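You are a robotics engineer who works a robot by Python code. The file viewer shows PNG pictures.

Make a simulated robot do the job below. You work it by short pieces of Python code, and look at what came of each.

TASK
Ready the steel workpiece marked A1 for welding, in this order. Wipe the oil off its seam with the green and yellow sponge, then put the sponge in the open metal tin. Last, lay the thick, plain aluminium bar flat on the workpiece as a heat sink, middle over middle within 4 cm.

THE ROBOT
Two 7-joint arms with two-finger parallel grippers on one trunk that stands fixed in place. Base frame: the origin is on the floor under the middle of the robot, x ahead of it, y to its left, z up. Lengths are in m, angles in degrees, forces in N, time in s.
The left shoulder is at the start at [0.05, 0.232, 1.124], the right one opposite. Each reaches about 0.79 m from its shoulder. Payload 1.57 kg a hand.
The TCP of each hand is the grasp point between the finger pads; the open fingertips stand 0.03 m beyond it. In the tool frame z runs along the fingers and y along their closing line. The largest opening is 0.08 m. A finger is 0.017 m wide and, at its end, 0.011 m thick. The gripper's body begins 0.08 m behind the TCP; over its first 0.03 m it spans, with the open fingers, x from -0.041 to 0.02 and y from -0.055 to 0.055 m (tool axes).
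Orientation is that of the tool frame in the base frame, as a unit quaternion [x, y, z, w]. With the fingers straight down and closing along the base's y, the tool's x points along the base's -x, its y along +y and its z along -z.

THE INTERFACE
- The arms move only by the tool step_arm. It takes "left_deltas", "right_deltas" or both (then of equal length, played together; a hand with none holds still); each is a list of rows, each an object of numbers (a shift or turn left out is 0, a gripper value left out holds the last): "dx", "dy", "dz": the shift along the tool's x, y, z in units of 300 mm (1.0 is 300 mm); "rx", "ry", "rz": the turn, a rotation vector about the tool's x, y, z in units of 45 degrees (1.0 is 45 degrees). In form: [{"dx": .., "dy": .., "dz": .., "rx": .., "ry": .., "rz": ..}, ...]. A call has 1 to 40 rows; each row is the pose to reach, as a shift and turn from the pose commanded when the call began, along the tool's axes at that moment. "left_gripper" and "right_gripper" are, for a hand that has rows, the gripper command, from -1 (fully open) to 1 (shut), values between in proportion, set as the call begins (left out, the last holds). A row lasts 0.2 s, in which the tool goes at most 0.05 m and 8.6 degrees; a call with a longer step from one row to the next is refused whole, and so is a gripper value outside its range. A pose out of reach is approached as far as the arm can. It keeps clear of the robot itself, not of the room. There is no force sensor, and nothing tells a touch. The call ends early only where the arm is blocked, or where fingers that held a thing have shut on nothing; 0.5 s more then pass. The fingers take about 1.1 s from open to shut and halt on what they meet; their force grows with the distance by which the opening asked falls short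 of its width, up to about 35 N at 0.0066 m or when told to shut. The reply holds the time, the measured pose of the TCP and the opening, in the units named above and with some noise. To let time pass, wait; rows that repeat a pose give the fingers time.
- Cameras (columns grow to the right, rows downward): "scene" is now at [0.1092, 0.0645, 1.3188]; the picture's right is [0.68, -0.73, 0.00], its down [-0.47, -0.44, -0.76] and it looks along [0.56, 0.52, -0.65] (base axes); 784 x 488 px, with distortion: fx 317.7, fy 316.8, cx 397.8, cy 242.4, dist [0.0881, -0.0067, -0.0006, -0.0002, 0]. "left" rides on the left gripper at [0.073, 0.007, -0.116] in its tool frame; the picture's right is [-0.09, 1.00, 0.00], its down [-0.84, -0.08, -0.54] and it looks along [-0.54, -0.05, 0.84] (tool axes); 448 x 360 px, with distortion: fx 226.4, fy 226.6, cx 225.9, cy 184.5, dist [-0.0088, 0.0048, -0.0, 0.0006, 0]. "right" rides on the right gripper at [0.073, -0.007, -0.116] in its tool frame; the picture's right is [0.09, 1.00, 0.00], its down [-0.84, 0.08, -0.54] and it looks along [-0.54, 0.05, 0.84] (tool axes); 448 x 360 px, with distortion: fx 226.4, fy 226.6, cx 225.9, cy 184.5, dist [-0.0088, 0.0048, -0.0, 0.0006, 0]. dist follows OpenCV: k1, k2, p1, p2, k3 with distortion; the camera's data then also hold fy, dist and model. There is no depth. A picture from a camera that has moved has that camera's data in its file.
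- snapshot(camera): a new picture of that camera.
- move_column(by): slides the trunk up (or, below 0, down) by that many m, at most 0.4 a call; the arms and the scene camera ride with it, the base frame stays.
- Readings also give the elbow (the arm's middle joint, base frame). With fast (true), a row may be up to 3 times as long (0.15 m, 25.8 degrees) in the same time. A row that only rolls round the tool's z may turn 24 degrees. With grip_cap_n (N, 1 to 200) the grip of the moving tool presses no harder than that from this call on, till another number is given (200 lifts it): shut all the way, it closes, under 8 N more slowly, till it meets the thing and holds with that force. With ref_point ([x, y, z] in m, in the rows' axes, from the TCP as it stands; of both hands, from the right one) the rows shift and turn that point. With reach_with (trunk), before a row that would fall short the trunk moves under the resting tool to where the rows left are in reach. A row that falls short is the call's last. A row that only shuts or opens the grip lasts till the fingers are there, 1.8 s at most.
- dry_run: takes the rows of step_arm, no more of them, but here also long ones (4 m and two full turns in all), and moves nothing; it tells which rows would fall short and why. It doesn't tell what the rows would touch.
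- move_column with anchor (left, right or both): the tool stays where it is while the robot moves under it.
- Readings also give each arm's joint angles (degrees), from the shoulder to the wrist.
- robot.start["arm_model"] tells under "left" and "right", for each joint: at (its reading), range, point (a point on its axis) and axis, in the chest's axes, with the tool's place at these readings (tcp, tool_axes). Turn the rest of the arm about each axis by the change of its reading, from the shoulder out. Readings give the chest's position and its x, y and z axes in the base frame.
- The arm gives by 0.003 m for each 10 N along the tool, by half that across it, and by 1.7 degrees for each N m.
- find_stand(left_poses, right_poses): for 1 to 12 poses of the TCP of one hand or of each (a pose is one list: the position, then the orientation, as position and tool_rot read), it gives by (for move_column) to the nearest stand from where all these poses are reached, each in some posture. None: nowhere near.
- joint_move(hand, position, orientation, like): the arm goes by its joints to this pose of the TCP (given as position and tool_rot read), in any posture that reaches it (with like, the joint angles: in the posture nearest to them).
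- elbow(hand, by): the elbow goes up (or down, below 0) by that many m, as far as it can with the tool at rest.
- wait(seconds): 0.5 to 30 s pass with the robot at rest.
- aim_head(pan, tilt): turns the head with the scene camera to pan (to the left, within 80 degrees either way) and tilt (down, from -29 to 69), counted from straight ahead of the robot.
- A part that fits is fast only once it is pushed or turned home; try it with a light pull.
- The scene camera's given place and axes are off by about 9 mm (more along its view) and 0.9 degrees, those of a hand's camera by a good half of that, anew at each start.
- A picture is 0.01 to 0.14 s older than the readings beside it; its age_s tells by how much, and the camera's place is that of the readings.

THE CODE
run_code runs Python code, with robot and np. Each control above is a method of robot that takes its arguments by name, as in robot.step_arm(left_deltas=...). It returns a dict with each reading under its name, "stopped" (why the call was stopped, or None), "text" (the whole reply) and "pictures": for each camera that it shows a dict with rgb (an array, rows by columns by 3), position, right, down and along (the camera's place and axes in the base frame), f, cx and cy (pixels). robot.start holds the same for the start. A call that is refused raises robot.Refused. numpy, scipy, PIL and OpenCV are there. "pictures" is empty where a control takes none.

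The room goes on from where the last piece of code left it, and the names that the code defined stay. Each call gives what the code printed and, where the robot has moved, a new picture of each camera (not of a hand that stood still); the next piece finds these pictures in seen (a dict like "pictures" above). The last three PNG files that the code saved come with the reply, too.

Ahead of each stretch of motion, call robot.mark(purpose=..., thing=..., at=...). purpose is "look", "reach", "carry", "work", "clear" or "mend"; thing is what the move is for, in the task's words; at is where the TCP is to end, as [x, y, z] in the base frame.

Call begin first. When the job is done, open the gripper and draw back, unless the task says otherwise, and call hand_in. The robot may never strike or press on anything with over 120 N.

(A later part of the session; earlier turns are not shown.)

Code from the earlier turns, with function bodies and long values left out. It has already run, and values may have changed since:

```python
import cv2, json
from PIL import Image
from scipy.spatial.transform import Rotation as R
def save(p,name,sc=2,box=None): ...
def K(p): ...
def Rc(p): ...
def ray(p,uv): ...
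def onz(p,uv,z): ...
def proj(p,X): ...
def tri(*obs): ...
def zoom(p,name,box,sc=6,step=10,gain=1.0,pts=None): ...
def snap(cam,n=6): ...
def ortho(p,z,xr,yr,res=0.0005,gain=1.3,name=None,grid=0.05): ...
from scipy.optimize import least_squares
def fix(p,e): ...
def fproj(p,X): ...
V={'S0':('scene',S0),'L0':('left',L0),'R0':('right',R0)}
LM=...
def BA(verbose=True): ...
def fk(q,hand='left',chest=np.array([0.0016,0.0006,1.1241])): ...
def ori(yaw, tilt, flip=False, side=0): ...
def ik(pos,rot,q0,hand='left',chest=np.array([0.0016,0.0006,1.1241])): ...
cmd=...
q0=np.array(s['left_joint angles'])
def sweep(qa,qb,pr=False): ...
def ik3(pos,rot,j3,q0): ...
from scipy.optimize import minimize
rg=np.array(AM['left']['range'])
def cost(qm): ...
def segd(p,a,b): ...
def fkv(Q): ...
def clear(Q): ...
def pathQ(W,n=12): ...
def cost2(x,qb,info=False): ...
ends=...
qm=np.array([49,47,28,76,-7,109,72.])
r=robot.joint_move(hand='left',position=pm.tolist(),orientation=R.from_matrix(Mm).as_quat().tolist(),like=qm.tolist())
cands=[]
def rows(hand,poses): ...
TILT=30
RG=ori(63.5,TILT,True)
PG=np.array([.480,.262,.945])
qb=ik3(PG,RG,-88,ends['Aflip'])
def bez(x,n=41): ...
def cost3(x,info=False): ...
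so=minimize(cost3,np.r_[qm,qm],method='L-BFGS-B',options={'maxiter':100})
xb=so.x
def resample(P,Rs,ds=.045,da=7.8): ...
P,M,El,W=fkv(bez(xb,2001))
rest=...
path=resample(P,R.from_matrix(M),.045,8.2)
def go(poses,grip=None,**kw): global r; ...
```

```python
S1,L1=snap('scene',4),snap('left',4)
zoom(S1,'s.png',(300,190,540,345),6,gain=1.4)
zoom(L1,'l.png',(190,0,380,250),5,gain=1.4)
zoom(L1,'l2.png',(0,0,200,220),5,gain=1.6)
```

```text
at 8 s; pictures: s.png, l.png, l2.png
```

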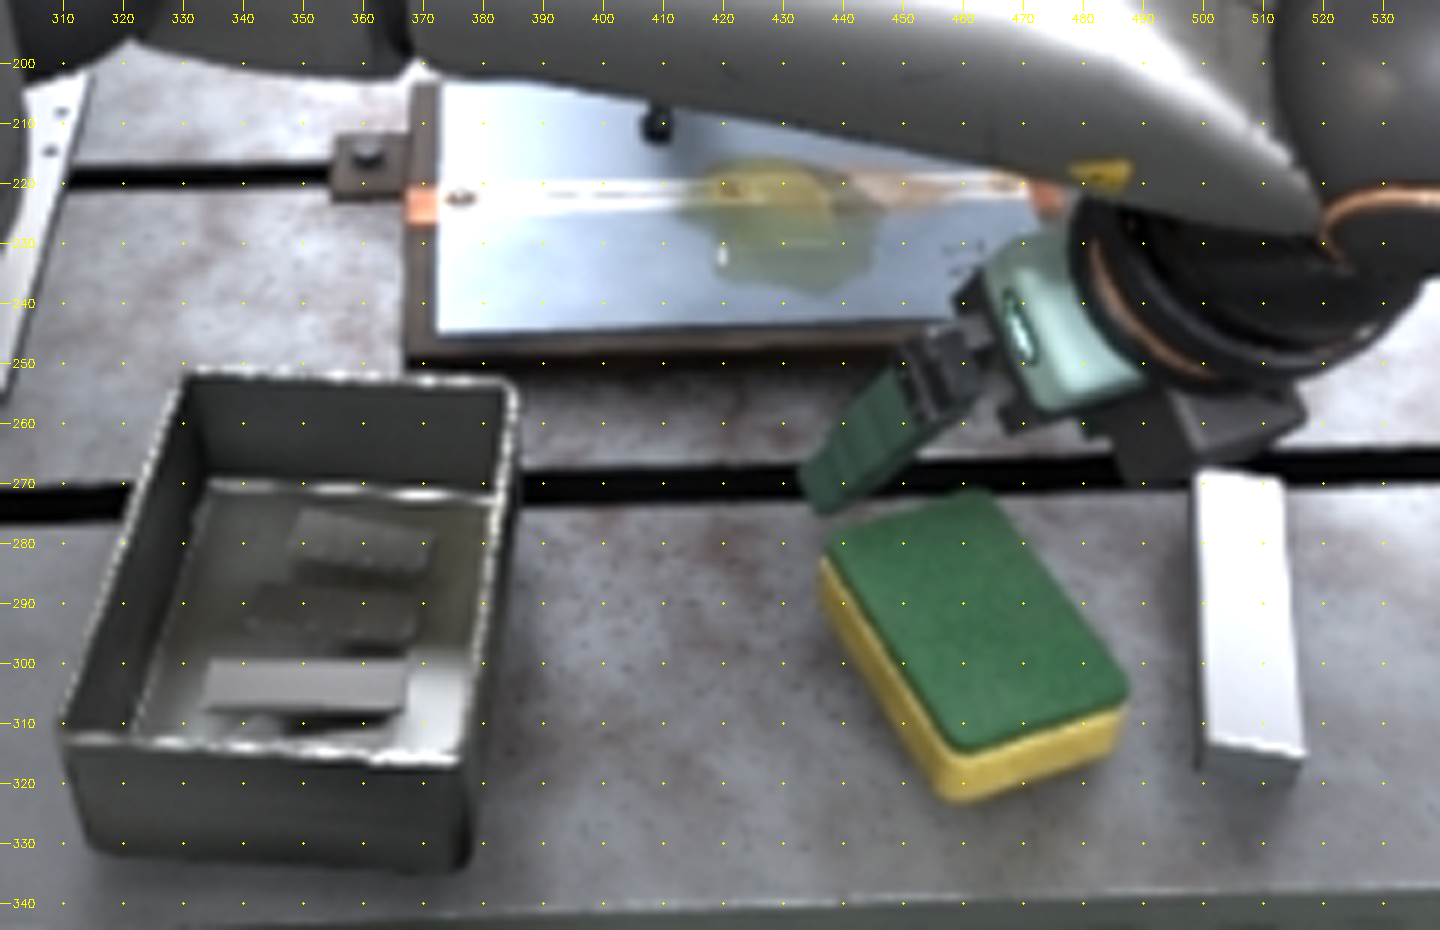

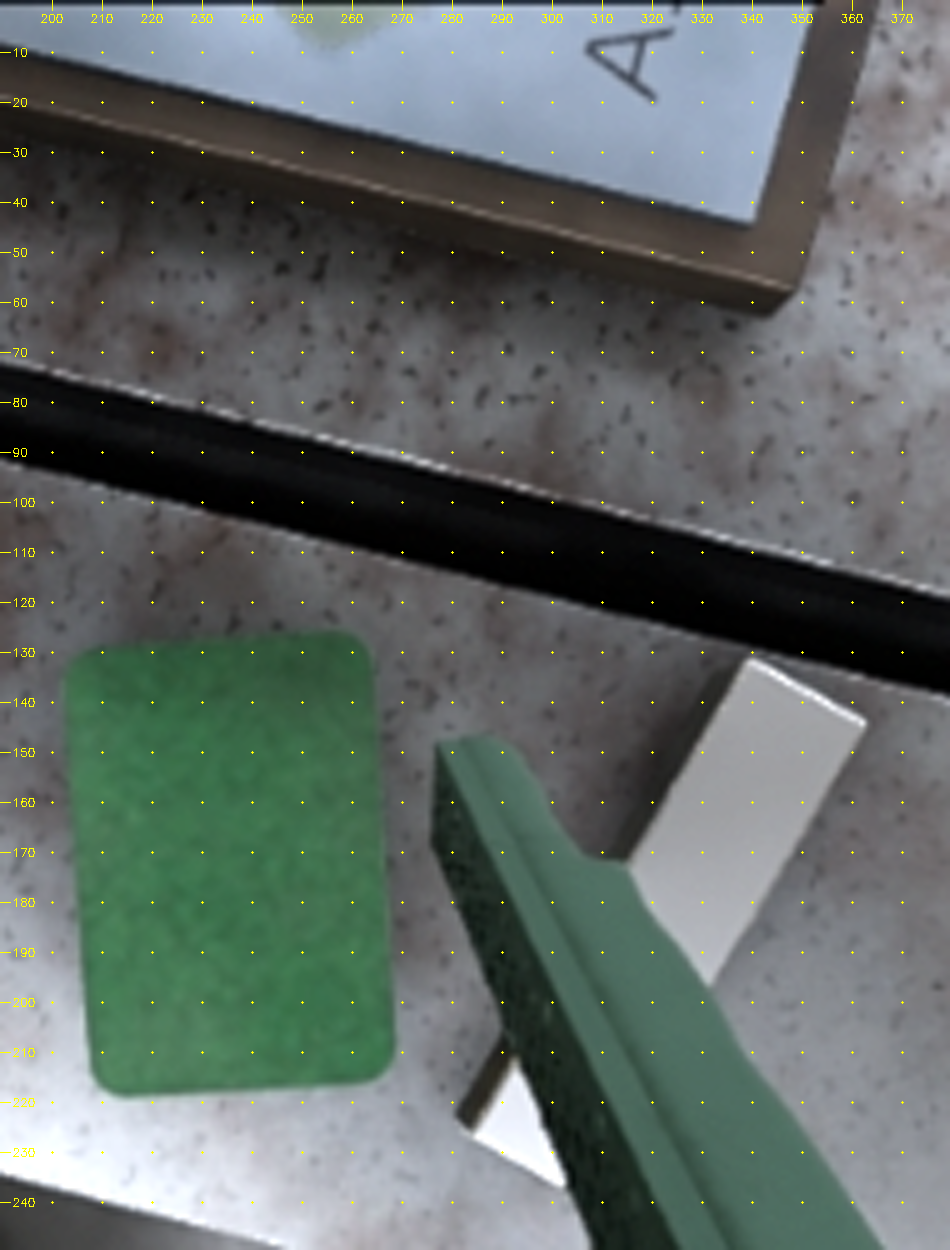

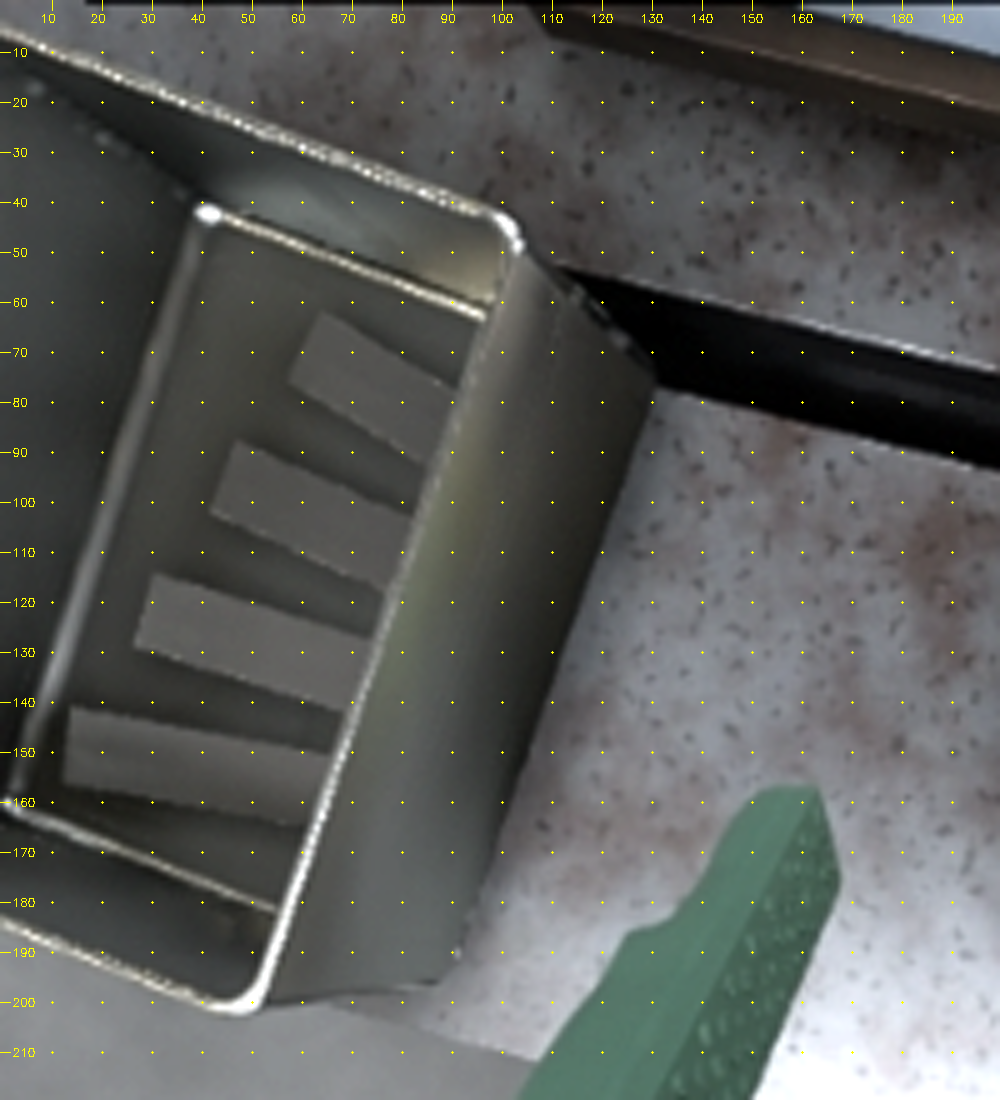

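```python
V['S1']=('scene',S1);V['L1']=('left',L1)
def add(n,g=None,sg=.5,**ob):
    if n not in LM: LM[n]=(g,sg,{})
    LM[n][2].update(ob)
add('pnr',L1=(340.2,44)); add('pnl',S1=(372.3,244.8)); add('pfl',S1=(372.8,203.3)); add('tl',S1=(376.2,222.4)); add('tm',S1=(421.3,221))
add('bfl',L1=(339.3,130.8),S1=(498.8,267.6)); add('bfr',L1=(363.2,144),S1=(513.2,269.4)); add('bnl',L1=(283.8,226.3),S1=(500.8,313.2)); add('bnr',S1=(517,315.2))
add('sfl',L1=(202.2,129.3)); add('sfr',L1=(263.8,125)); add('snl',L1=(207.8,219.3)); add('snr',L1=(269.2,215.7))
add('tinnr',L1=(49.5,203.3),S1=(376,316.7)); add('tinfr','tin',1,L1=(104.5,44),S1=(385.3,253.3),L0=(199.5,165.7)); add('tinfl','tin',1,S1=(331,251.4),L0=(245,125.5)); add('tinnl','tin',1,S1=(309.5,312),L0=(176,49.5))
add('basenr','base',.6,L1=(349,57.7),S0=(484.5,244),L0=(169.3,231.5))
add('basenrb','table',.6,L1=(343.5,63),S0=(484,247.7))
add('A','plate',.6,L1=(306.7,9.3),S0=(457.3,233.6),L0=(193,226.5))
add('c1','strip',.6,L1=(64,62),L0=(221.7,124.5)); add('c2','strip',.6,L1=(57,75.5),L0=(216.3,116.7));add('c3','strip',.6,L1=(47,87.5),L0=(212.3,109)); add('c4','strip',.6,L1=(41.5,101.8),L0=(205.8,100.8))
add('c5','strip',.6,L1=(30.5,114),L0=(202,90.7)); add('c6','strip',.6,L1=(26,128.7),L0=(195,83.3))
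E,Z,Pt=BA()
def rect(a,b,c,d): # nl,nr,fl,fr
    m_=(Pt[a]+Pt[b]+Pt[c]+Pt[d])/4; u=(Pt[c]+Pt[d]-Pt[a]-Pt[b])/2; w=(Pt[a]+Pt[c]-Pt[b]-Pt[d])/2
    print(a,m_,'hd',np.degrees(np.arctan2(u[1],u[0])).round(1),(np.degrees(np.arctan2(w[1],w[0]))-90).round(1),'size',np.linalg.norm(u).round(4),np.linalg.norm(w).round(4)); return m_
sp=rect('snl','snr','sfl','sfr');bar=rect('bnl','bnr','bfl','bfr');tinc=rect('tinnl','tinnr','tinfl','tinfr');pc=rect('pnl','pnr','pfl','pfr')
# fingertips in the hand camera, tool frame
Lf=fix(L1,E['left']); tp=np.array(r['left_position']); tr_=R.from_quat(r['left_tool_rot'])
for a in ((.0085,.04,.03),(-.0085,.04,.03),(.0085,-.04,.03),(-.0085,-.04,.03)): print(a,proj(L1,tp+tr_.apply(a)),proj(Lf,tp+tr_.apply(a)))
```

```text
cost 30.911873819185942 n 95
scene [-14.597  -10.2111   5.184 ] [-0.785   0.6291  0.2776]
left [ 1.9795 -0.2473 -1.3632] [ 0.466   0.6542 -0.2839]
right [-2.1605  3.2454  6.6155] [-0.2464 -0.2353  0.1402]
bar 0.8337 +- 0.0041
base 0.8272 +- 0.0047
plate 0.8332 +- 0.004
sp 0.8454 +- 0.004
strip 0.8249 +- 0.0036
table 0.8125 +- 0.0054
tin 0.8744 +- 0.0036
pnr [0.6584 0.3256 0.8332] [0.0028 0.0014] {'S0': (0.2, -0.5), 'L0': (-0.0, 0.2), 'L1': (-0.2, 0.1)}
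pfr [0.7798 0.4449 0.8332] [0.0039 0.0022] {'S0': (0.1, -0.3), 'L0': (-0.0, -0.3)}
tr [0.7133 0.3915 0.8332] [0.0034 0.0018] {'S0': (0.2, -0.1), 'L0': (0.1, -0.2)}
tm [0.6306 0.4747 0.8332] [0.0027 0.0018] {'R0': (-0.0, 0.3), 'L0': (0.2, -0.4), 'S1': (0.2, 0.2)}
tl [0.5486 0.5563 0.8332] [0.0024 0.002 ] {'L0': (0.1, -0.0), 'S1': (0.1, 0.1)}
pnl [0.4815 0.5022 0.8332] [0.0019 0.0017] {'L0': (-0.1, 0.0), 'S1': (-0.1, -0.1)}
pfl [0.6025 0.6236 0.8332] [0.0028 0.0024] {'L0': (0.2, 0.1), 'S1': (0.1, 0.3)}
oiltip [0.582  0.4395 0.8332] [0.0027 0.002 ] {'R0': (-0.2, -0.3), 'L0': (0.3, 0.2)}
bnr [0.5241 0.1616 0.8337] [0.0021 0.0014] {'S0': (0.1, -0.1), 'L0': (0.4, -0.4), 'R0': (-0.1, 0.2), 'S1': (-0.0, 0.3)}
bnl [0.5093 0.1862 0.8337] [0.0019 0.0012] {'S0': (-0.2, -0.8), 'L0': (-0.3, -0.2), 'L1': (0.0, 0.5), 'S1': (-0.1, -0.5)}
bfr [0.6277 0.2215 0.8337] [0.0027 0.0013] {'S0': (-0.0, 0.4), 'R0': (0.1, -0.2), 'L1': (0.2, -0.3), 'S1': (-0.1, 0.5)}
bfl [0.6127 0.2467 0.8337] [0.0026 0.0012] {'S0': (0.0, 0.4), 'L1': (0.1, -0.2), 'S1': (-0.1, 0.3)}
snl [0.4438 0.2364 0.8454] [0.0017 0.0013] {'S0': (-0.4, -0.8), 'L0': (-0.5, -0.5), 'R0': (0.4, -0.4), 'L1': (0.7, 0.1)}
snr [0.5008 0.2075 0.8454] [0.002  0.0014] {'S0': (0.1, -0.6), 'L0': (0.5, -0.6), 'R0': (-0.5, 0.3), 'L1': (-0.2, 0.2)}
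sfl [0.4867 0.321  0.8454] [0.0019 0.0015] {'S0': (-0.1, -0.5), 'R0': (0.2, -0.2), 'L1': (0.2, 0.2)}
sfr [0.5439 0.2924 0.8454] [0.0023 0.0015] {'S0': (-0.4, 0.7), 'R0': (-0.5, 0.2), 'L1': (-0.0, -0.3)}
tc [ 0.7199 -0.082   0.8125] [0.0051 0.0037] {'S0': (0.3, -0.8), 'L0': (-0.4, -0.9), 'R0': (0.3, -0.1)}
tinnr [0.3255 0.3297 0.8744] [0.0012 0.0012] {'S0': (-1.2, -0.5), 'L0': (-1.4, 0.0), 'L1': (0.4, -0.1), 'S1': (-0.1, -0.4)}
tinfr [0.4495 0.4277 0.8744] [0.0016 0.0016] {'L1': (0.2, 0.2), 'S1': (-0.1, 0.0), 'L0': (0.5, -0.2)}
tinfl [0.3777 0.5174 0.8744] [0.0019 0.0021] {'S1': (-0.5, -0.6), 'L0': (-0.5, 0.1)}
tinnl [0.2541 0.4198 0.8744] [0.0014 0.0018] {'S1': (-0.5, 0.7), 'L0': (0.1, 0.6)}
basenr [0.6634 0.3098 0.8272] [0.0033 0.0015] {'L1': (-0.2, -0.2), 'S0': (0.3, 0.4), 'L0': (-0.1, 0.4)}
basenrb [0.6654 0.3103 0.8125] [0.0037 0.0016] {'L1': (0.1, -0.2), 'S0': (-0.1, 0.8)}
A [0.6464 0.3757 0.8332] [0.0027 0.0016] {'L1': (-0.3, -0.2), 'S0': (0.1, 0.2), 'L0': (-0.5, 0.6)}
c1 [0.3883 0.475  0.8249] [0.0013 0.0014] {'L1': (-0.1, -0.1), 'L0': (-0.2, 0.2)}
c2 [0.3728 0.4664 0.8249] [0.0013 0.0014] {'L1': (-0.3, 0.2), 'L0': (0.0, 0.5)}
c3 [0.3559 0.4609 0.8249] [0.0012 0.0014] {'L1': (0.3, 0.0), 'L0': (0.2, -0.3)}
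c4 [0.341  0.4505 0.8249] [0.0012 0.0014] {'L1': (-0.1, 0.3), 'L0': (0.3, 0.3)}
c5 [0.3223 0.4456 0.8249] [0.0011 0.0014] {'L1': (0.0, 0.1), 'L0': (0.2, 0.0)}
c6 [0.3085 0.4343 0.8249] [0.0011 0.0014] {'L1': (0.0, -0.1), 'L0': (-0.1, -0.1)}
snl [0.4938 0.2643 0.8454] hd 63.1 63.3 size 0.095 0.064
bnl [0.5685 0.204  0.8337] hd 30.2 30.8 size 0.1197 0.029
tinnl [0.3517 0.4237 0.8744] hd 38.3 38.5 size 0.1578 0.115
pnl [0.6306 0.4741 0.8332] hd 44.8 44.9 size 0.1708 0.2509
(0.0085, 0.04, 0.03) [[282.4545 144.5679]] [[276.4871 147.523 ]]
(-0.0085, 0.04, 0.03) [[281.4954 166.4528]] [[275.6592 169.0882]]
(0.0085, -0.04, 0.03) [[167.4855 154.5838]] [[162.6253 156.6641]]
(-0.0085, -0.04, 0.03) [[172.8134 175.3767]] [[167.9163 177.3223]]
at 8 s; pictures: none, as the robot has not moved
```

```python
KN=[('L1',tp+tr_.apply(a),uv) for a,uv in (((.0082,.04,.03),(276.7,147.8)),((-.0082,.04,.03),(275.7,168.4)),((.0082,-.04,.03),(163,156.7)),((-.0082,-.04,.03),(167.8,176.7)))]
def BA(verbose=True):
    cams=['scene','left','right']; names=list(LM); gs=sorted({v[0] for v in LM.values()})
    x0=[0]*18+[0.84]*len(gs)
    for n in names:
        k,uv=next(iter(LM[n][2].items())); x0+=list(onz(V[k][1],uv,0.84)[:2])
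    def f(x):
        E={c:x[6*i:6*i+6] for i,c in enumerate(cams)}; Z=dict(zip(gs,x[18:18+len(gs)]))
        W={k:fix(p,E[c]) for k,(c,p) in V.items()}; r=[]
        for c in cams:
            s=1 if c=='scene' else .55
            r+=list(E[c]/(s*np.array([.008,.008,.011,.012,.012,.012])))
        for i,n in enumerate(names):
            g,sg,ob=LM[n]; X=np.r_[x[18+len(gs)+2*i:20+len(gs)+2*i],Z[g]]
            for k,uv in ob.items(): r+=list((fproj(W[k],X)[0]-uv)/sg)
        for k,X,uv in KN: r+=list((fproj(W[k],X)[0]-uv)/1.2)
        return np.array(r)
    so=least_squares(f,np.array(x0,float),x_scale=0.01,loss='soft_l1',f_scale=2); x=so.x
    sd=np.sqrt(np.diag(np.linalg.pinv(so.jac.T@so.jac)))
    E={c:x[6*i:6*i+6] for i,c in enumerate(cams)}; Z=dict(zip(gs,x[18:18+len(gs)]))
    Pt={n:np.r_[x[18+len(gs)+2*i:20+len(gs)+2*i],Z[LM[n][0]]] for i,n in enumerate(names)}
    print('cost',so.cost,'n',len(so.fun)-len(x))
    for c in cams: print(c,E[c][:3]*1000,np.degrees(E[c][3:]))
    for i,g in enumerate(gs): print(g,round(Z[g],4),'+-',round(sd[18+i],4))
    if verbose:
        for i,n in enumerate(names):
            print(n,Pt[n],{k:tuple(float(a) for a in (fproj(fix(V[k][1],E[V[k][0]]),Pt[n])[0]-uv).round(1)) for k,uv in LM[n][2].items()})
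    return E,Z,Pt
E,Z,Pt=BA(False)
sp=rect('snl','snr','sfl','sfr');bar=rect('bnl','bnr','bfl','bfr');tinc=rect('tinnl','tinnr','tinfl','tinfr');pc=rect('pnl','pnr','pfl','pfr')
def hd(a): return np.array([np.cos(np.radians(a)),np.sin(np.radians(a)),0])
from scipy.spatial.transform import Slerp
def line(a,b,ds=.03,da=7,n=None):
    n=n or max(1,int(np.ceil(max(np.linalg.norm(np.array(b[0])-a[0])/ds,np.degrees((b[1]*a[1].inv()).magnitude())/da))))
    sl=Slerp([0,1],R.concatenate([a[1],b[1]]))
    return [(np.array(a[0])*(1-t)+np.array(b[0])*t,sl(t)) for t in np.linspace(0,1,n+1)[1:]]
G=sp-0.009*hd(63.2); G[2]=Z['table']+0.0392; print(G)
print(robot.dry_run(left_deltas=rows('left',[(G,ori(63.2,TILT,True))]))['text'])
```

```text
cost 23.92366408068593 n 103
scene [-16.1779 -12.3584   5.1871] [-0.9609  0.7461  0.2496]
left [ 1.893   0.0951 -1.5481] [ 0.5159  0.6668 -0.316 ]
right [-1.9693  3.9039  6.413 ] [-0.1945 -0.2767  0.116 ]
bar 0.8339 +- 0.0022
base 0.827 +- 0.0033
plate 0.8328 +- 0.0022
sp 0.8456 +- 0.0023
strip 0.8251 +- 0.0015
table 0.812 +- 0.0042
tin 0.8747 +- 0.0017
snl [0.4937 0.2643 0.8456] hd 63.1 63.3 size 0.0949 0.064
bnl [0.5685 0.204  0.8339] hd 30.2 30.9 size 0.1197 0.0291
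tinnl [0.3516 0.4236 0.8747] hd 38.3 38.5 size 0.1576 0.115
pnl [0.6308 0.4742 0.8328] hd 44.8 45.0 size 0.1706 0.251
[0.4897 0.2562 0.8512]
every row is in reach
at 8 s; pictures: scene
```

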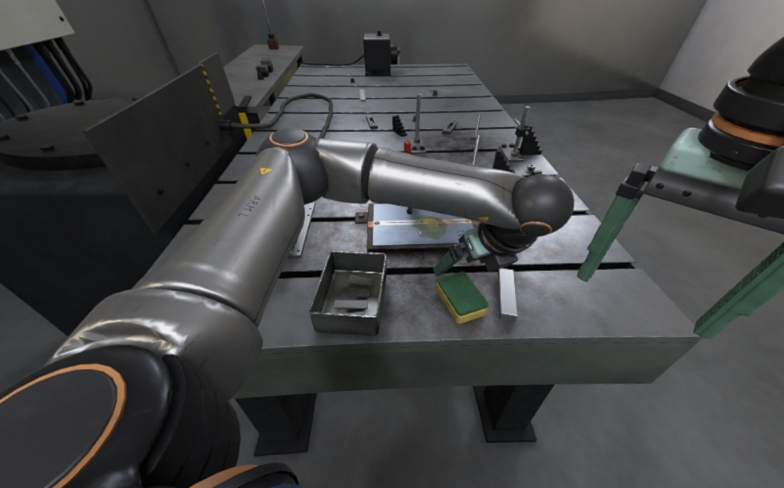

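```python
F=lambda k: fix(V[k][1],E[V[k][0]])
def below(p,top,uv):
    zs=np.arange(0.78,0.86,.0002); e=np.linalg.norm(fproj(p,np.array([[top[0],top[1],z] for z in zs]))-uv,axis=1); return zs[e.argmin()].round(4),e.min().round(2)
print('sponge bottom',below(F('S1'),onz(F('S1'),(460.5,314.6),Z['sp']),(459,323)), below(F('R0'),onz(F('R0'),(334.3,122.5),Z['sp']),(329,117.5)))
print('bar bottom',below(F('L1'),Pt['bnl'],(280.7,222.6)),below(F('S1'),Pt['bnr'],(515.2,321)),below(F('L0'),Pt['bnl'],(104.3,184.6)))
print('tin bottom',below(F('S1'),Pt['tinnr'],(377,334.7)),below(F('L1'),Pt['tinnr'],(88.5,197.3)))
ea,eb=hd(-45.1),hd(44.9)
def ab(a,b,z): return np.r_[(pc+a*ea+b*eb)[:2],z]
def toab(X): return np.array([(X-pc)@ea,(X-pc)@eb,X[2]])
def plate(p,z=None,gain=1.3,res=.0004,ar=(-.14,.14),br=(-.11,.11)):
    z=Z['plate'] if z is None else z
    A,B=np.meshgrid(np.arange(ar[0],ar[1],res),np.arange(br[1],br[0],-res))
    X=pc+A.reshape(-1,1)*ea+B.reshape(-1,1)*eb; X[:,2]=z
    uv=fproj(p,X).reshape(*A.shape,2).astype(np.float32)
    im=np.clip(cv2.remap(p['rgb'],uv[...,0],uv[...,1],cv2.INTER_CUBIC)*float(gain),0,255).astype(np.uint8)
    for a in range(-12,13,2):
        c=int((a/100-ar[0])/res); cv2.putText(im,str(a),(c-8,12),0,.4,(255,255,0),1)
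        for b in range(-10,11,2):
            rr=int((br[1]-b/100)/res); cv2.circle(im,(c,rr),1,(255,0,0),-1); cv2.putText(im,str(b),(2,rr+4),0,.4,(255,255,0),1)
    return im
Image.fromarray(np.hstack([plate(F('L0')),plate(F('S1'),gain=1.1)])).save('o.png')
print('foot',toab(tri((F('S1'),(409,210.5)),(F('L0'),(250.3,221.8)),(F('R0'),(426,215.5)))[0]))
print('top',toab(tri((F('R0'),(442,224)),(F('L0'),(251.5,233)))[0]))
for t in (30,33,35):
    print(t,robot.dry_run(left_deltas=rows('left',[(G,ori(63.2,t,True))]+[(ab(a,b-.009,.869),ori(45,t,True)) for a,b in((-.04,-.03),(.08,-.03),(.08,-.005),(.09,0),(.1,.01),(.02,0))]))['text'])
```

```text
sponge bottom (np.float64(0.8198), np.float64(0.3)) (np.float64(0.8198), np.float64(0.66))
bar bottom (np.float64(0.8148), np.float64(0.64)) (np.float64(0.817), np.float64(0.41)) (np.float64(0.8174), np.float64(0.15))
tin bottom (np.float64(0.8198), np.float64(0.24)) (np.float64(0.8168), np.float64(0.08))
foot [-0.0298  0.0421  0.8359]
top [-0.0344  0.0351  0.8774]
30 left hand would fall short: row 6 (row 6: the arm is stretched; short by 0.009 m and 0.0 degrees; another posture of the arm reaches the last pose; with reach_with the robot looks for a place from which the rows are in reach)
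33 every row is in reach
35 every row is in reach
at 8 s; pictures: scene, o.png
```

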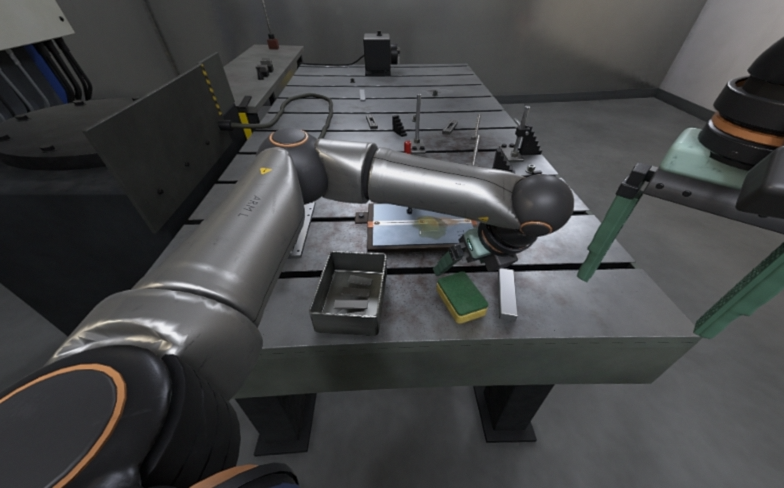

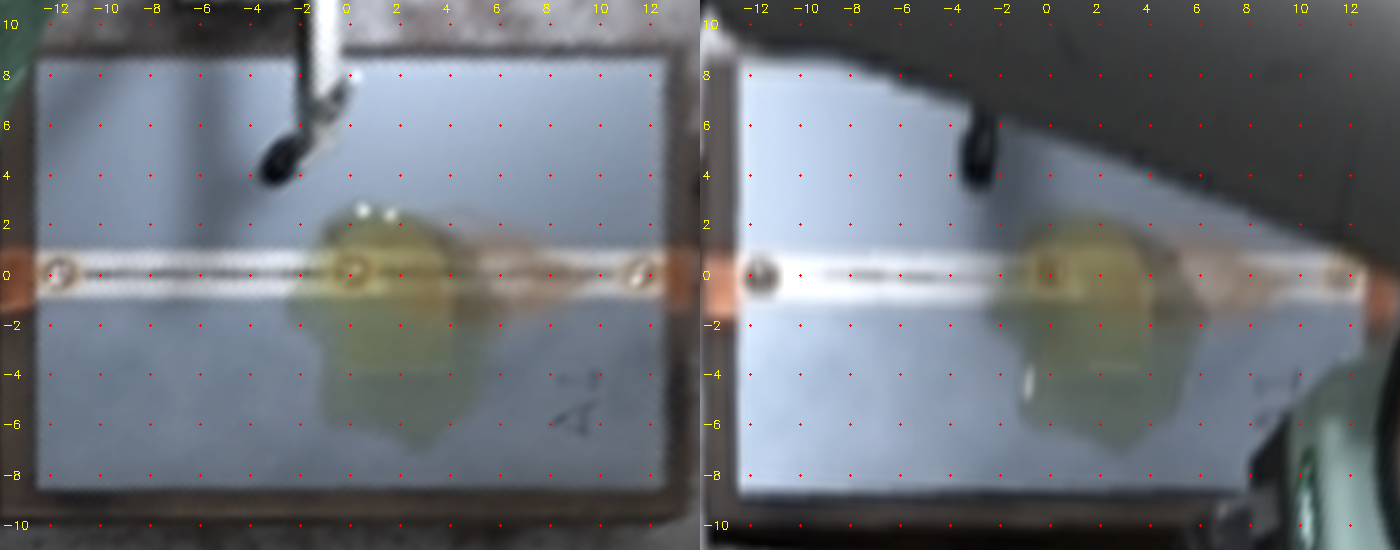

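```python
TILT=32; ZT=0.8165
G=sp-0.010*hd(63.2); G[2]=0.8525; RS=ori(63.1,TILT,True)
G1=G.copy();G1[2]=0.89
ps=line(cmd['left'],(G1,RS),n=2)+line((G1,RS),(G,RS),n=2)
d=robot.dry_run(left_deltas=rows('left',ps))['text'];print(d)
if d.startswith('every'):
    robot.mark(purpose='reach',thing='green and yellow sponge',at=G.tolist())
    go(ps); L2=r['pictures']['left']; save(L2,'l.png',2)
    if not r['stopped'] and np.linalg.norm(np.array(r['left_position'])-G)<0.004:
        go([(G,RS)],grip=1,grip_cap_n=25)
```

```text
every row is in reach
clock: 9.4
left_position: [0.4879, 0.2557, 0.8531]
left_tool_rot: [0.819, 0.504, 0.235, -0.145]
left_width: 0.08
left_joint angles: [84.4, 37.0, -100.9, 98.8, -122.1, 96.2, 127.9]
left_elbow: [0.2937, 0.3943, 1.0982]
right_position: [0.4063, 0.0496, 1.1159]
right_tool_rot: [0.002, 1.0, 0.001, 0.0]
right_width: 0.0798
right_joint angles: [111.7, -0.7, -79.4, 70.5, -72.2, 106.2, -104.2]
right_elbow: [0.3227, -0.2081, 1.2378]
left joints allow a turn about the tool's z of: [310.0, -60.0]
trunk travel left (down, up): [-0.292, 0.15]
chest position: [0.0006, -0.0002, 1.1266]
chest axes: [[1.0, 0.0, -0.0001], [0.0, 1.0, 0.0], [0.0001, 0.0, 1.0]]
head pan, tilt: [43.0, 40.2]
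err mm [-1.3  0.3  0.6] deg [0.05 0.01 0.13]
Traceback (most recent call last):
  File "code25", line 9, in <module>
    go(ps); L2=r['pictures']['left']; save(L2,'l.png',2)
               ~~~~~~~~~~~~~^^^^^^^^
KeyError: 'left'
at 9 s; pictures: scene, left
```

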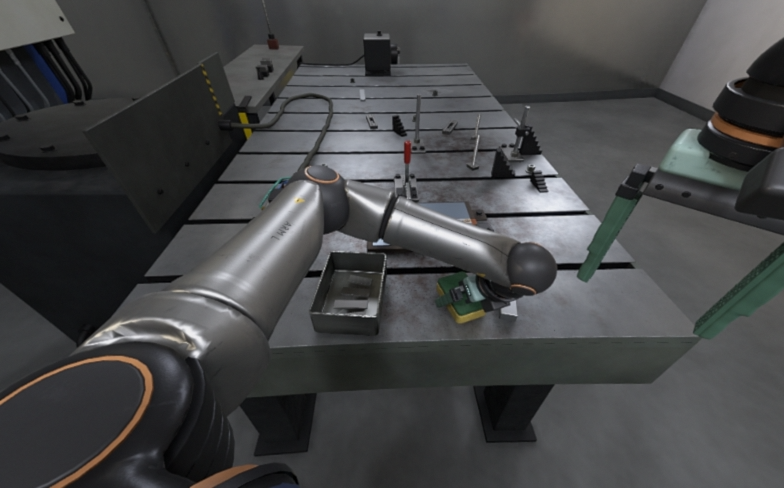

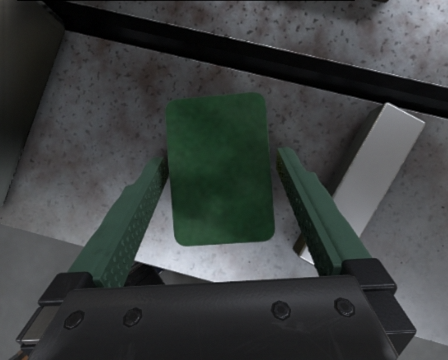

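```python
L2,R2=snap('left',3),snap('right',3); r2=r
go([(G,RS)],grip=1,grip_cap_n=25)
L3,R3=snap('left',3),snap('right',3); r3=r
zoom(L2,'l.png',(150,80,440,280),5,gain=1.5)
zoom(R3,'r.png',(270,80,448,240),6,gain=1.5)
```

```text
clock: 11.9
left_position: [0.49, 0.255, 0.8535]
left_tool_rot: [0.818, 0.504, 0.235, -0.144]
left_width: 0.0255
left_joint angles: [84.5, 37.0, -100.9, 98.9, -122.2, 96.3, 128.0]
left_elbow: [0.2952, 0.394, 1.0979]
right_position: [0.4061, 0.0495, 1.116]
right_tool_rot: [0.002, 1.0, 0.001, 0.0]
right_width: 0.0798
right_joint angles: [111.7, -0.7, -79.4, 70.5, -72.2, 106.2, -104.2]
right_elbow: [0.3227, -0.2081, 1.2378]
left joints allow a turn about the tool's z of: [310.0, -60.0]
trunk travel left (down, up): [-0.292, 0.15]
chest position: [0.0004, -0.0002, 1.1266]
chest axes: [[1.0, 0.0, 0.0001], [0.0, 1.0, 0.0001], [-0.0001, -0.0001, 1.0]]
head pan, tilt: [43.0, 40.2]
err mm [ 0.8 -0.4  1. ] deg [-0.02 -0.07  0.16]
at 12 s; pictures: scene, left, l.png, r.png
```

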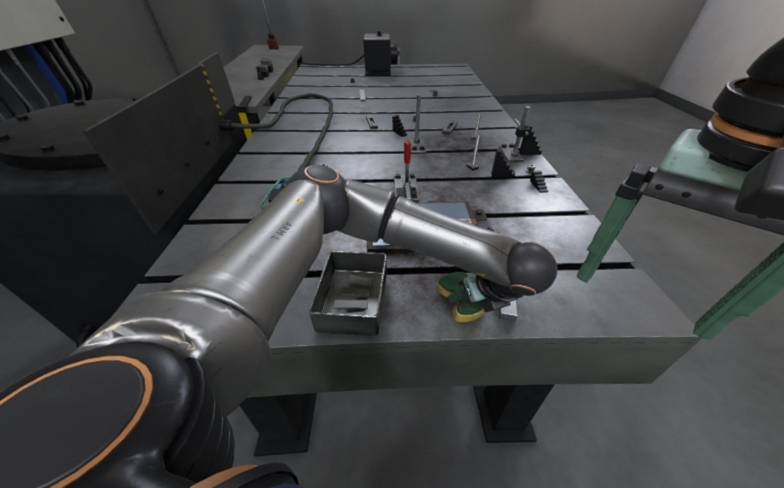

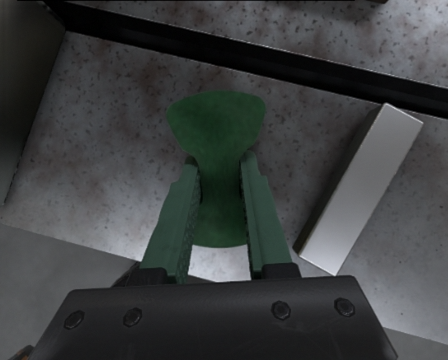

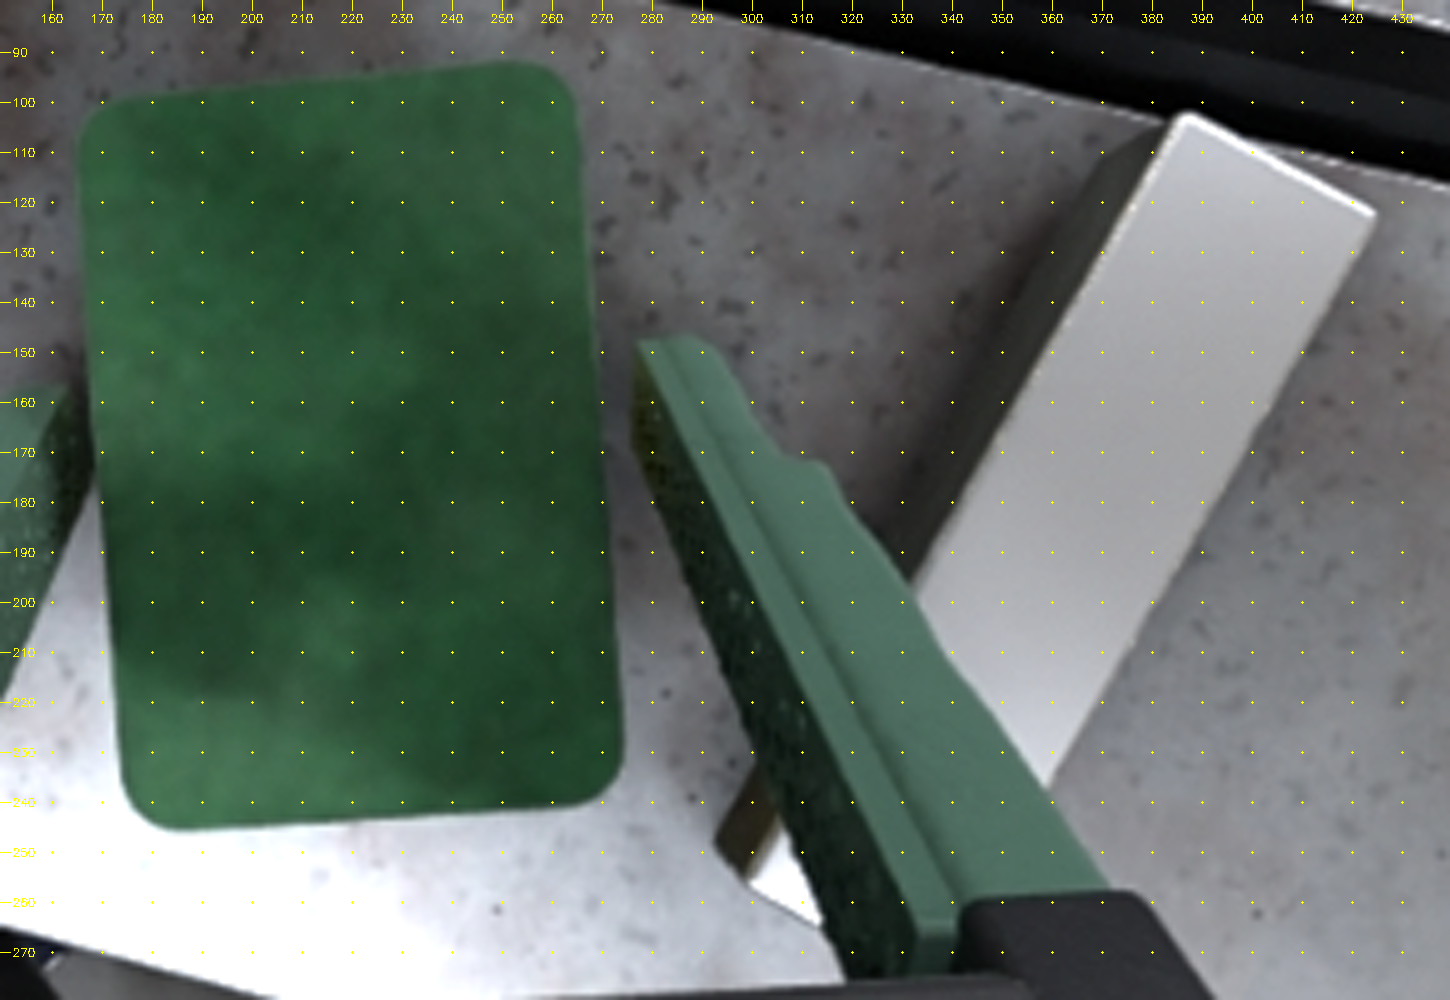

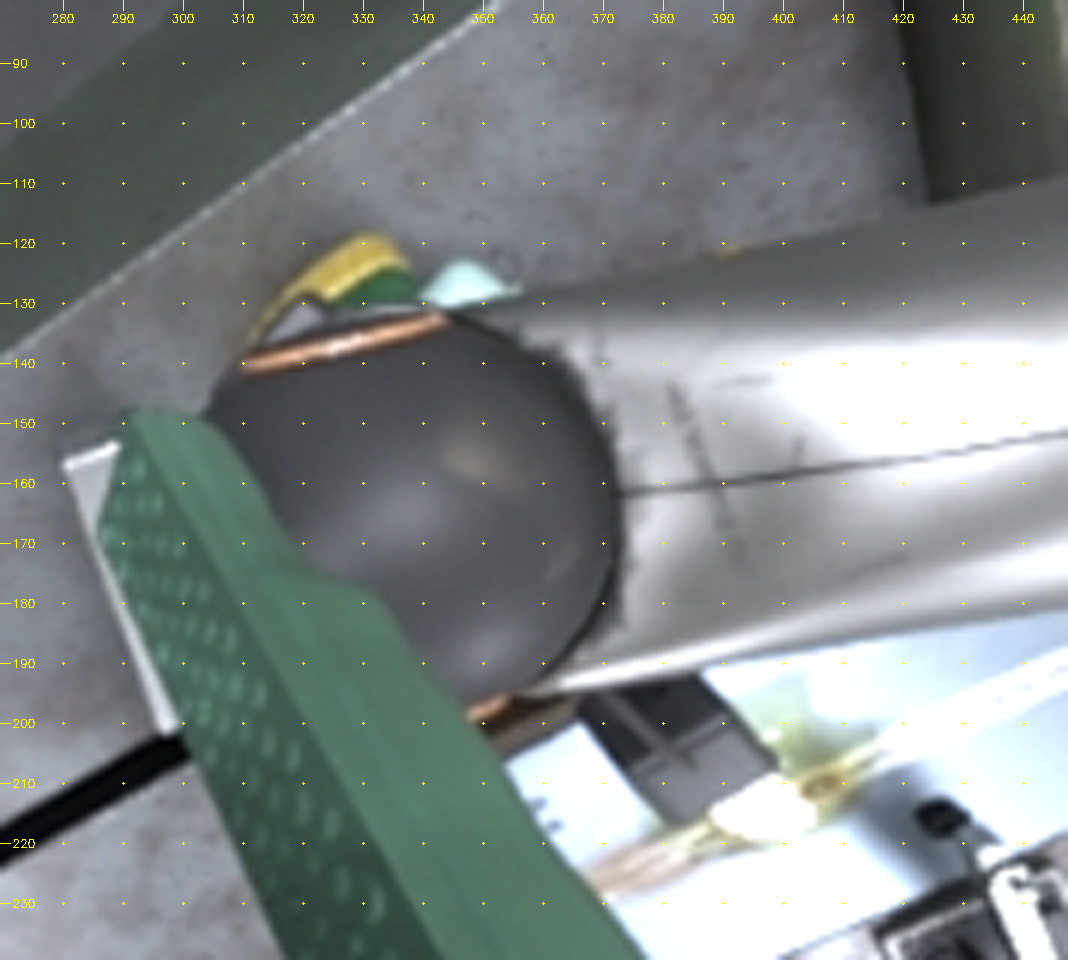

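```python
V['L2']=('left',L2)
add('bfl',L2=(386,101.5));add('bfr',L2=(425.3,122));add('bnl',L2=(299,256.7))
add('sfl',L2=(164,100.5));add('sfr',L2=(264.3,91));add('snl',L2=(174.3,246));add('snr',L2=(275.3,240))
E,Z,Pt=BA(False)
sp=rect('snl','snr','sfl','sfr');bar=rect('bnl','bnr','bfl','bfr');tinc=rect('tinnl','tinnr','tinfl','tinfr');pc=rect('pnl','pnr','pfl','pfr')
print('bar bottom',below(F('L2'),Pt['bnl'],(292.3,249)),below(F('L2'),Pt['bfl'],(371.5,110)))
RW=ori(45,TILT,True)
zc=G[2]+Z['plate']-ZT; print('contact z',zc)
def curve(c,r0,r1,n):
    t=np.linspace(0,1,400)[:,None]; c=[np.array(a,float) for a in c]
    B=(1-t)**3*c[0]+3*(1-t)**2*t*c[1]+3*(1-t)*t*t*c[2]+t**3*c[3]
    sarc=np.r_[0,np.cumsum(np.linalg.norm(np.diff(B,axis=0),axis=1))]; sl=Slerp([0,1],R.concatenate([r0,r1])); out=[]
    for u in np.linspace(0,1,n+1)[1:]:
        w=0.6*u+0.4*(3*u*u-2*u**3); v=np.clip((u-.12)/.76,0,1)
        out.append((np.array([np.interp(w*sarc[-1],sarc,B[:,k]) for k in range(3)]),sl(3*v*v-2*v**3)))
    return out
H=ab(.085,-.0215-.010,zc+.015)
ps=curve([G,G+[0,0,.08],H+[0,0,.04],H],RS,RW,9)
for p,_ in ps: print(toab(p))
print(robot.dry_run(left_deltas=rows('left',ps))['text'])
robot.mark(purpose='carry',thing='green and yellow sponge',at=H.tolist())
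go(ps,grip=0.0)
L4,R4,S4=snap('left',3),snap('right',3),snap('scene',3)
save(L4,'l.png',3); zoom(R4,'r.png',(320,140,448,260),7,gain=1.3); zoom(S4,'s.png',(360,170,540,290),6,gain=1.4)
```

```text
cost 28.767161539909903 n 117
scene [-16.3405 -12.341    6.1963] [-0.9545  0.7356  0.1571]
left [ 2.4916  0.5873 -1.498 ] [ 0.5959  0.5467 -0.4273]
right [-1.0135  4.2539  6.1545] [-0.1671 -0.2756  0.0588]
bar 0.8349 +- 0.0018
base 0.8281 +- 0.0031
plate 0.8338 +- 0.002
sp 0.8473 +- 0.0019
strip 0.8258 +- 0.0015
table 0.8143 +- 0.0036
tin 0.8751 +- 0.0017
snl [0.4929 0.2647 0.8473] hd 63.3 63.5 size 0.0942 0.0641
bnl [0.5679 0.2046 0.8349] hd 30.3 30.8 size 0.1195 0.0289
tinnl [0.3514 0.4232 0.8751] hd 38.4 38.6 size 0.1575 0.115
pnl [0.6294 0.4737 0.8338] hd 44.9 45.0 size 0.1699 0.2505
bar bottom (np.float64(0.8164), np.float64(0.18)) (np.float64(0.8182), np.float64(0.29))
contact z 0.8698198864826778
[ 0.0564 -0.2481  0.8725]
[ 0.0589 -0.2292  0.8912]
[ 0.0626 -0.2009  0.9039]
[ 0.067  -0.1681  0.9111]
[ 0.0715 -0.1338  0.914 ]
[ 0.0759 -0.1003  0.9131]
[ 0.08   -0.0696  0.9087]
[ 0.0833 -0.0443  0.9001]
[ 0.085  -0.0315  0.8848]
every row is in reach
clock: 14.2
left_position: [0.6664, 0.3915, 0.8868]
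left_tool_rot: [0.888, 0.368, 0.253, -0.107]
left_width: 0.0419
left_joint angles: [86.4, 31.3, -97.0, 46.5, -115.8, 67.4, 68.3]
left_elbow: [0.31, 0.37, 1.108]
right_position: [0.4062, 0.0495, 1.116]
right_tool_rot: [0.002, 1.0, 0.001, 0.0]
right_width: 0.0798
right_joint angles: [112.0, -0.8, -79.3, 70.1, -72.1, 106.5, -104.4]
right_elbow: [0.3239, -0.2094, 1.2391]
left joints allow a turn about the tool's z of: [240.0, -110.0]
trunk travel left (down, up): [-0.292, 0.15]
chest position: [0.0007, -0.0001, 1.1254]
chest axes: [[1.0, 0.0, 0.0001], [0.0, 1.0, 0.0], [-0.0001, 0.0, 1.0]]
head pan, tilt: [43.0, 40.2]
err mm [-0.7  0.2  2. ] deg [0.08 0.23 0.08]
at 14 s; pictures: scene, left, l.png, r.png, s.png
```

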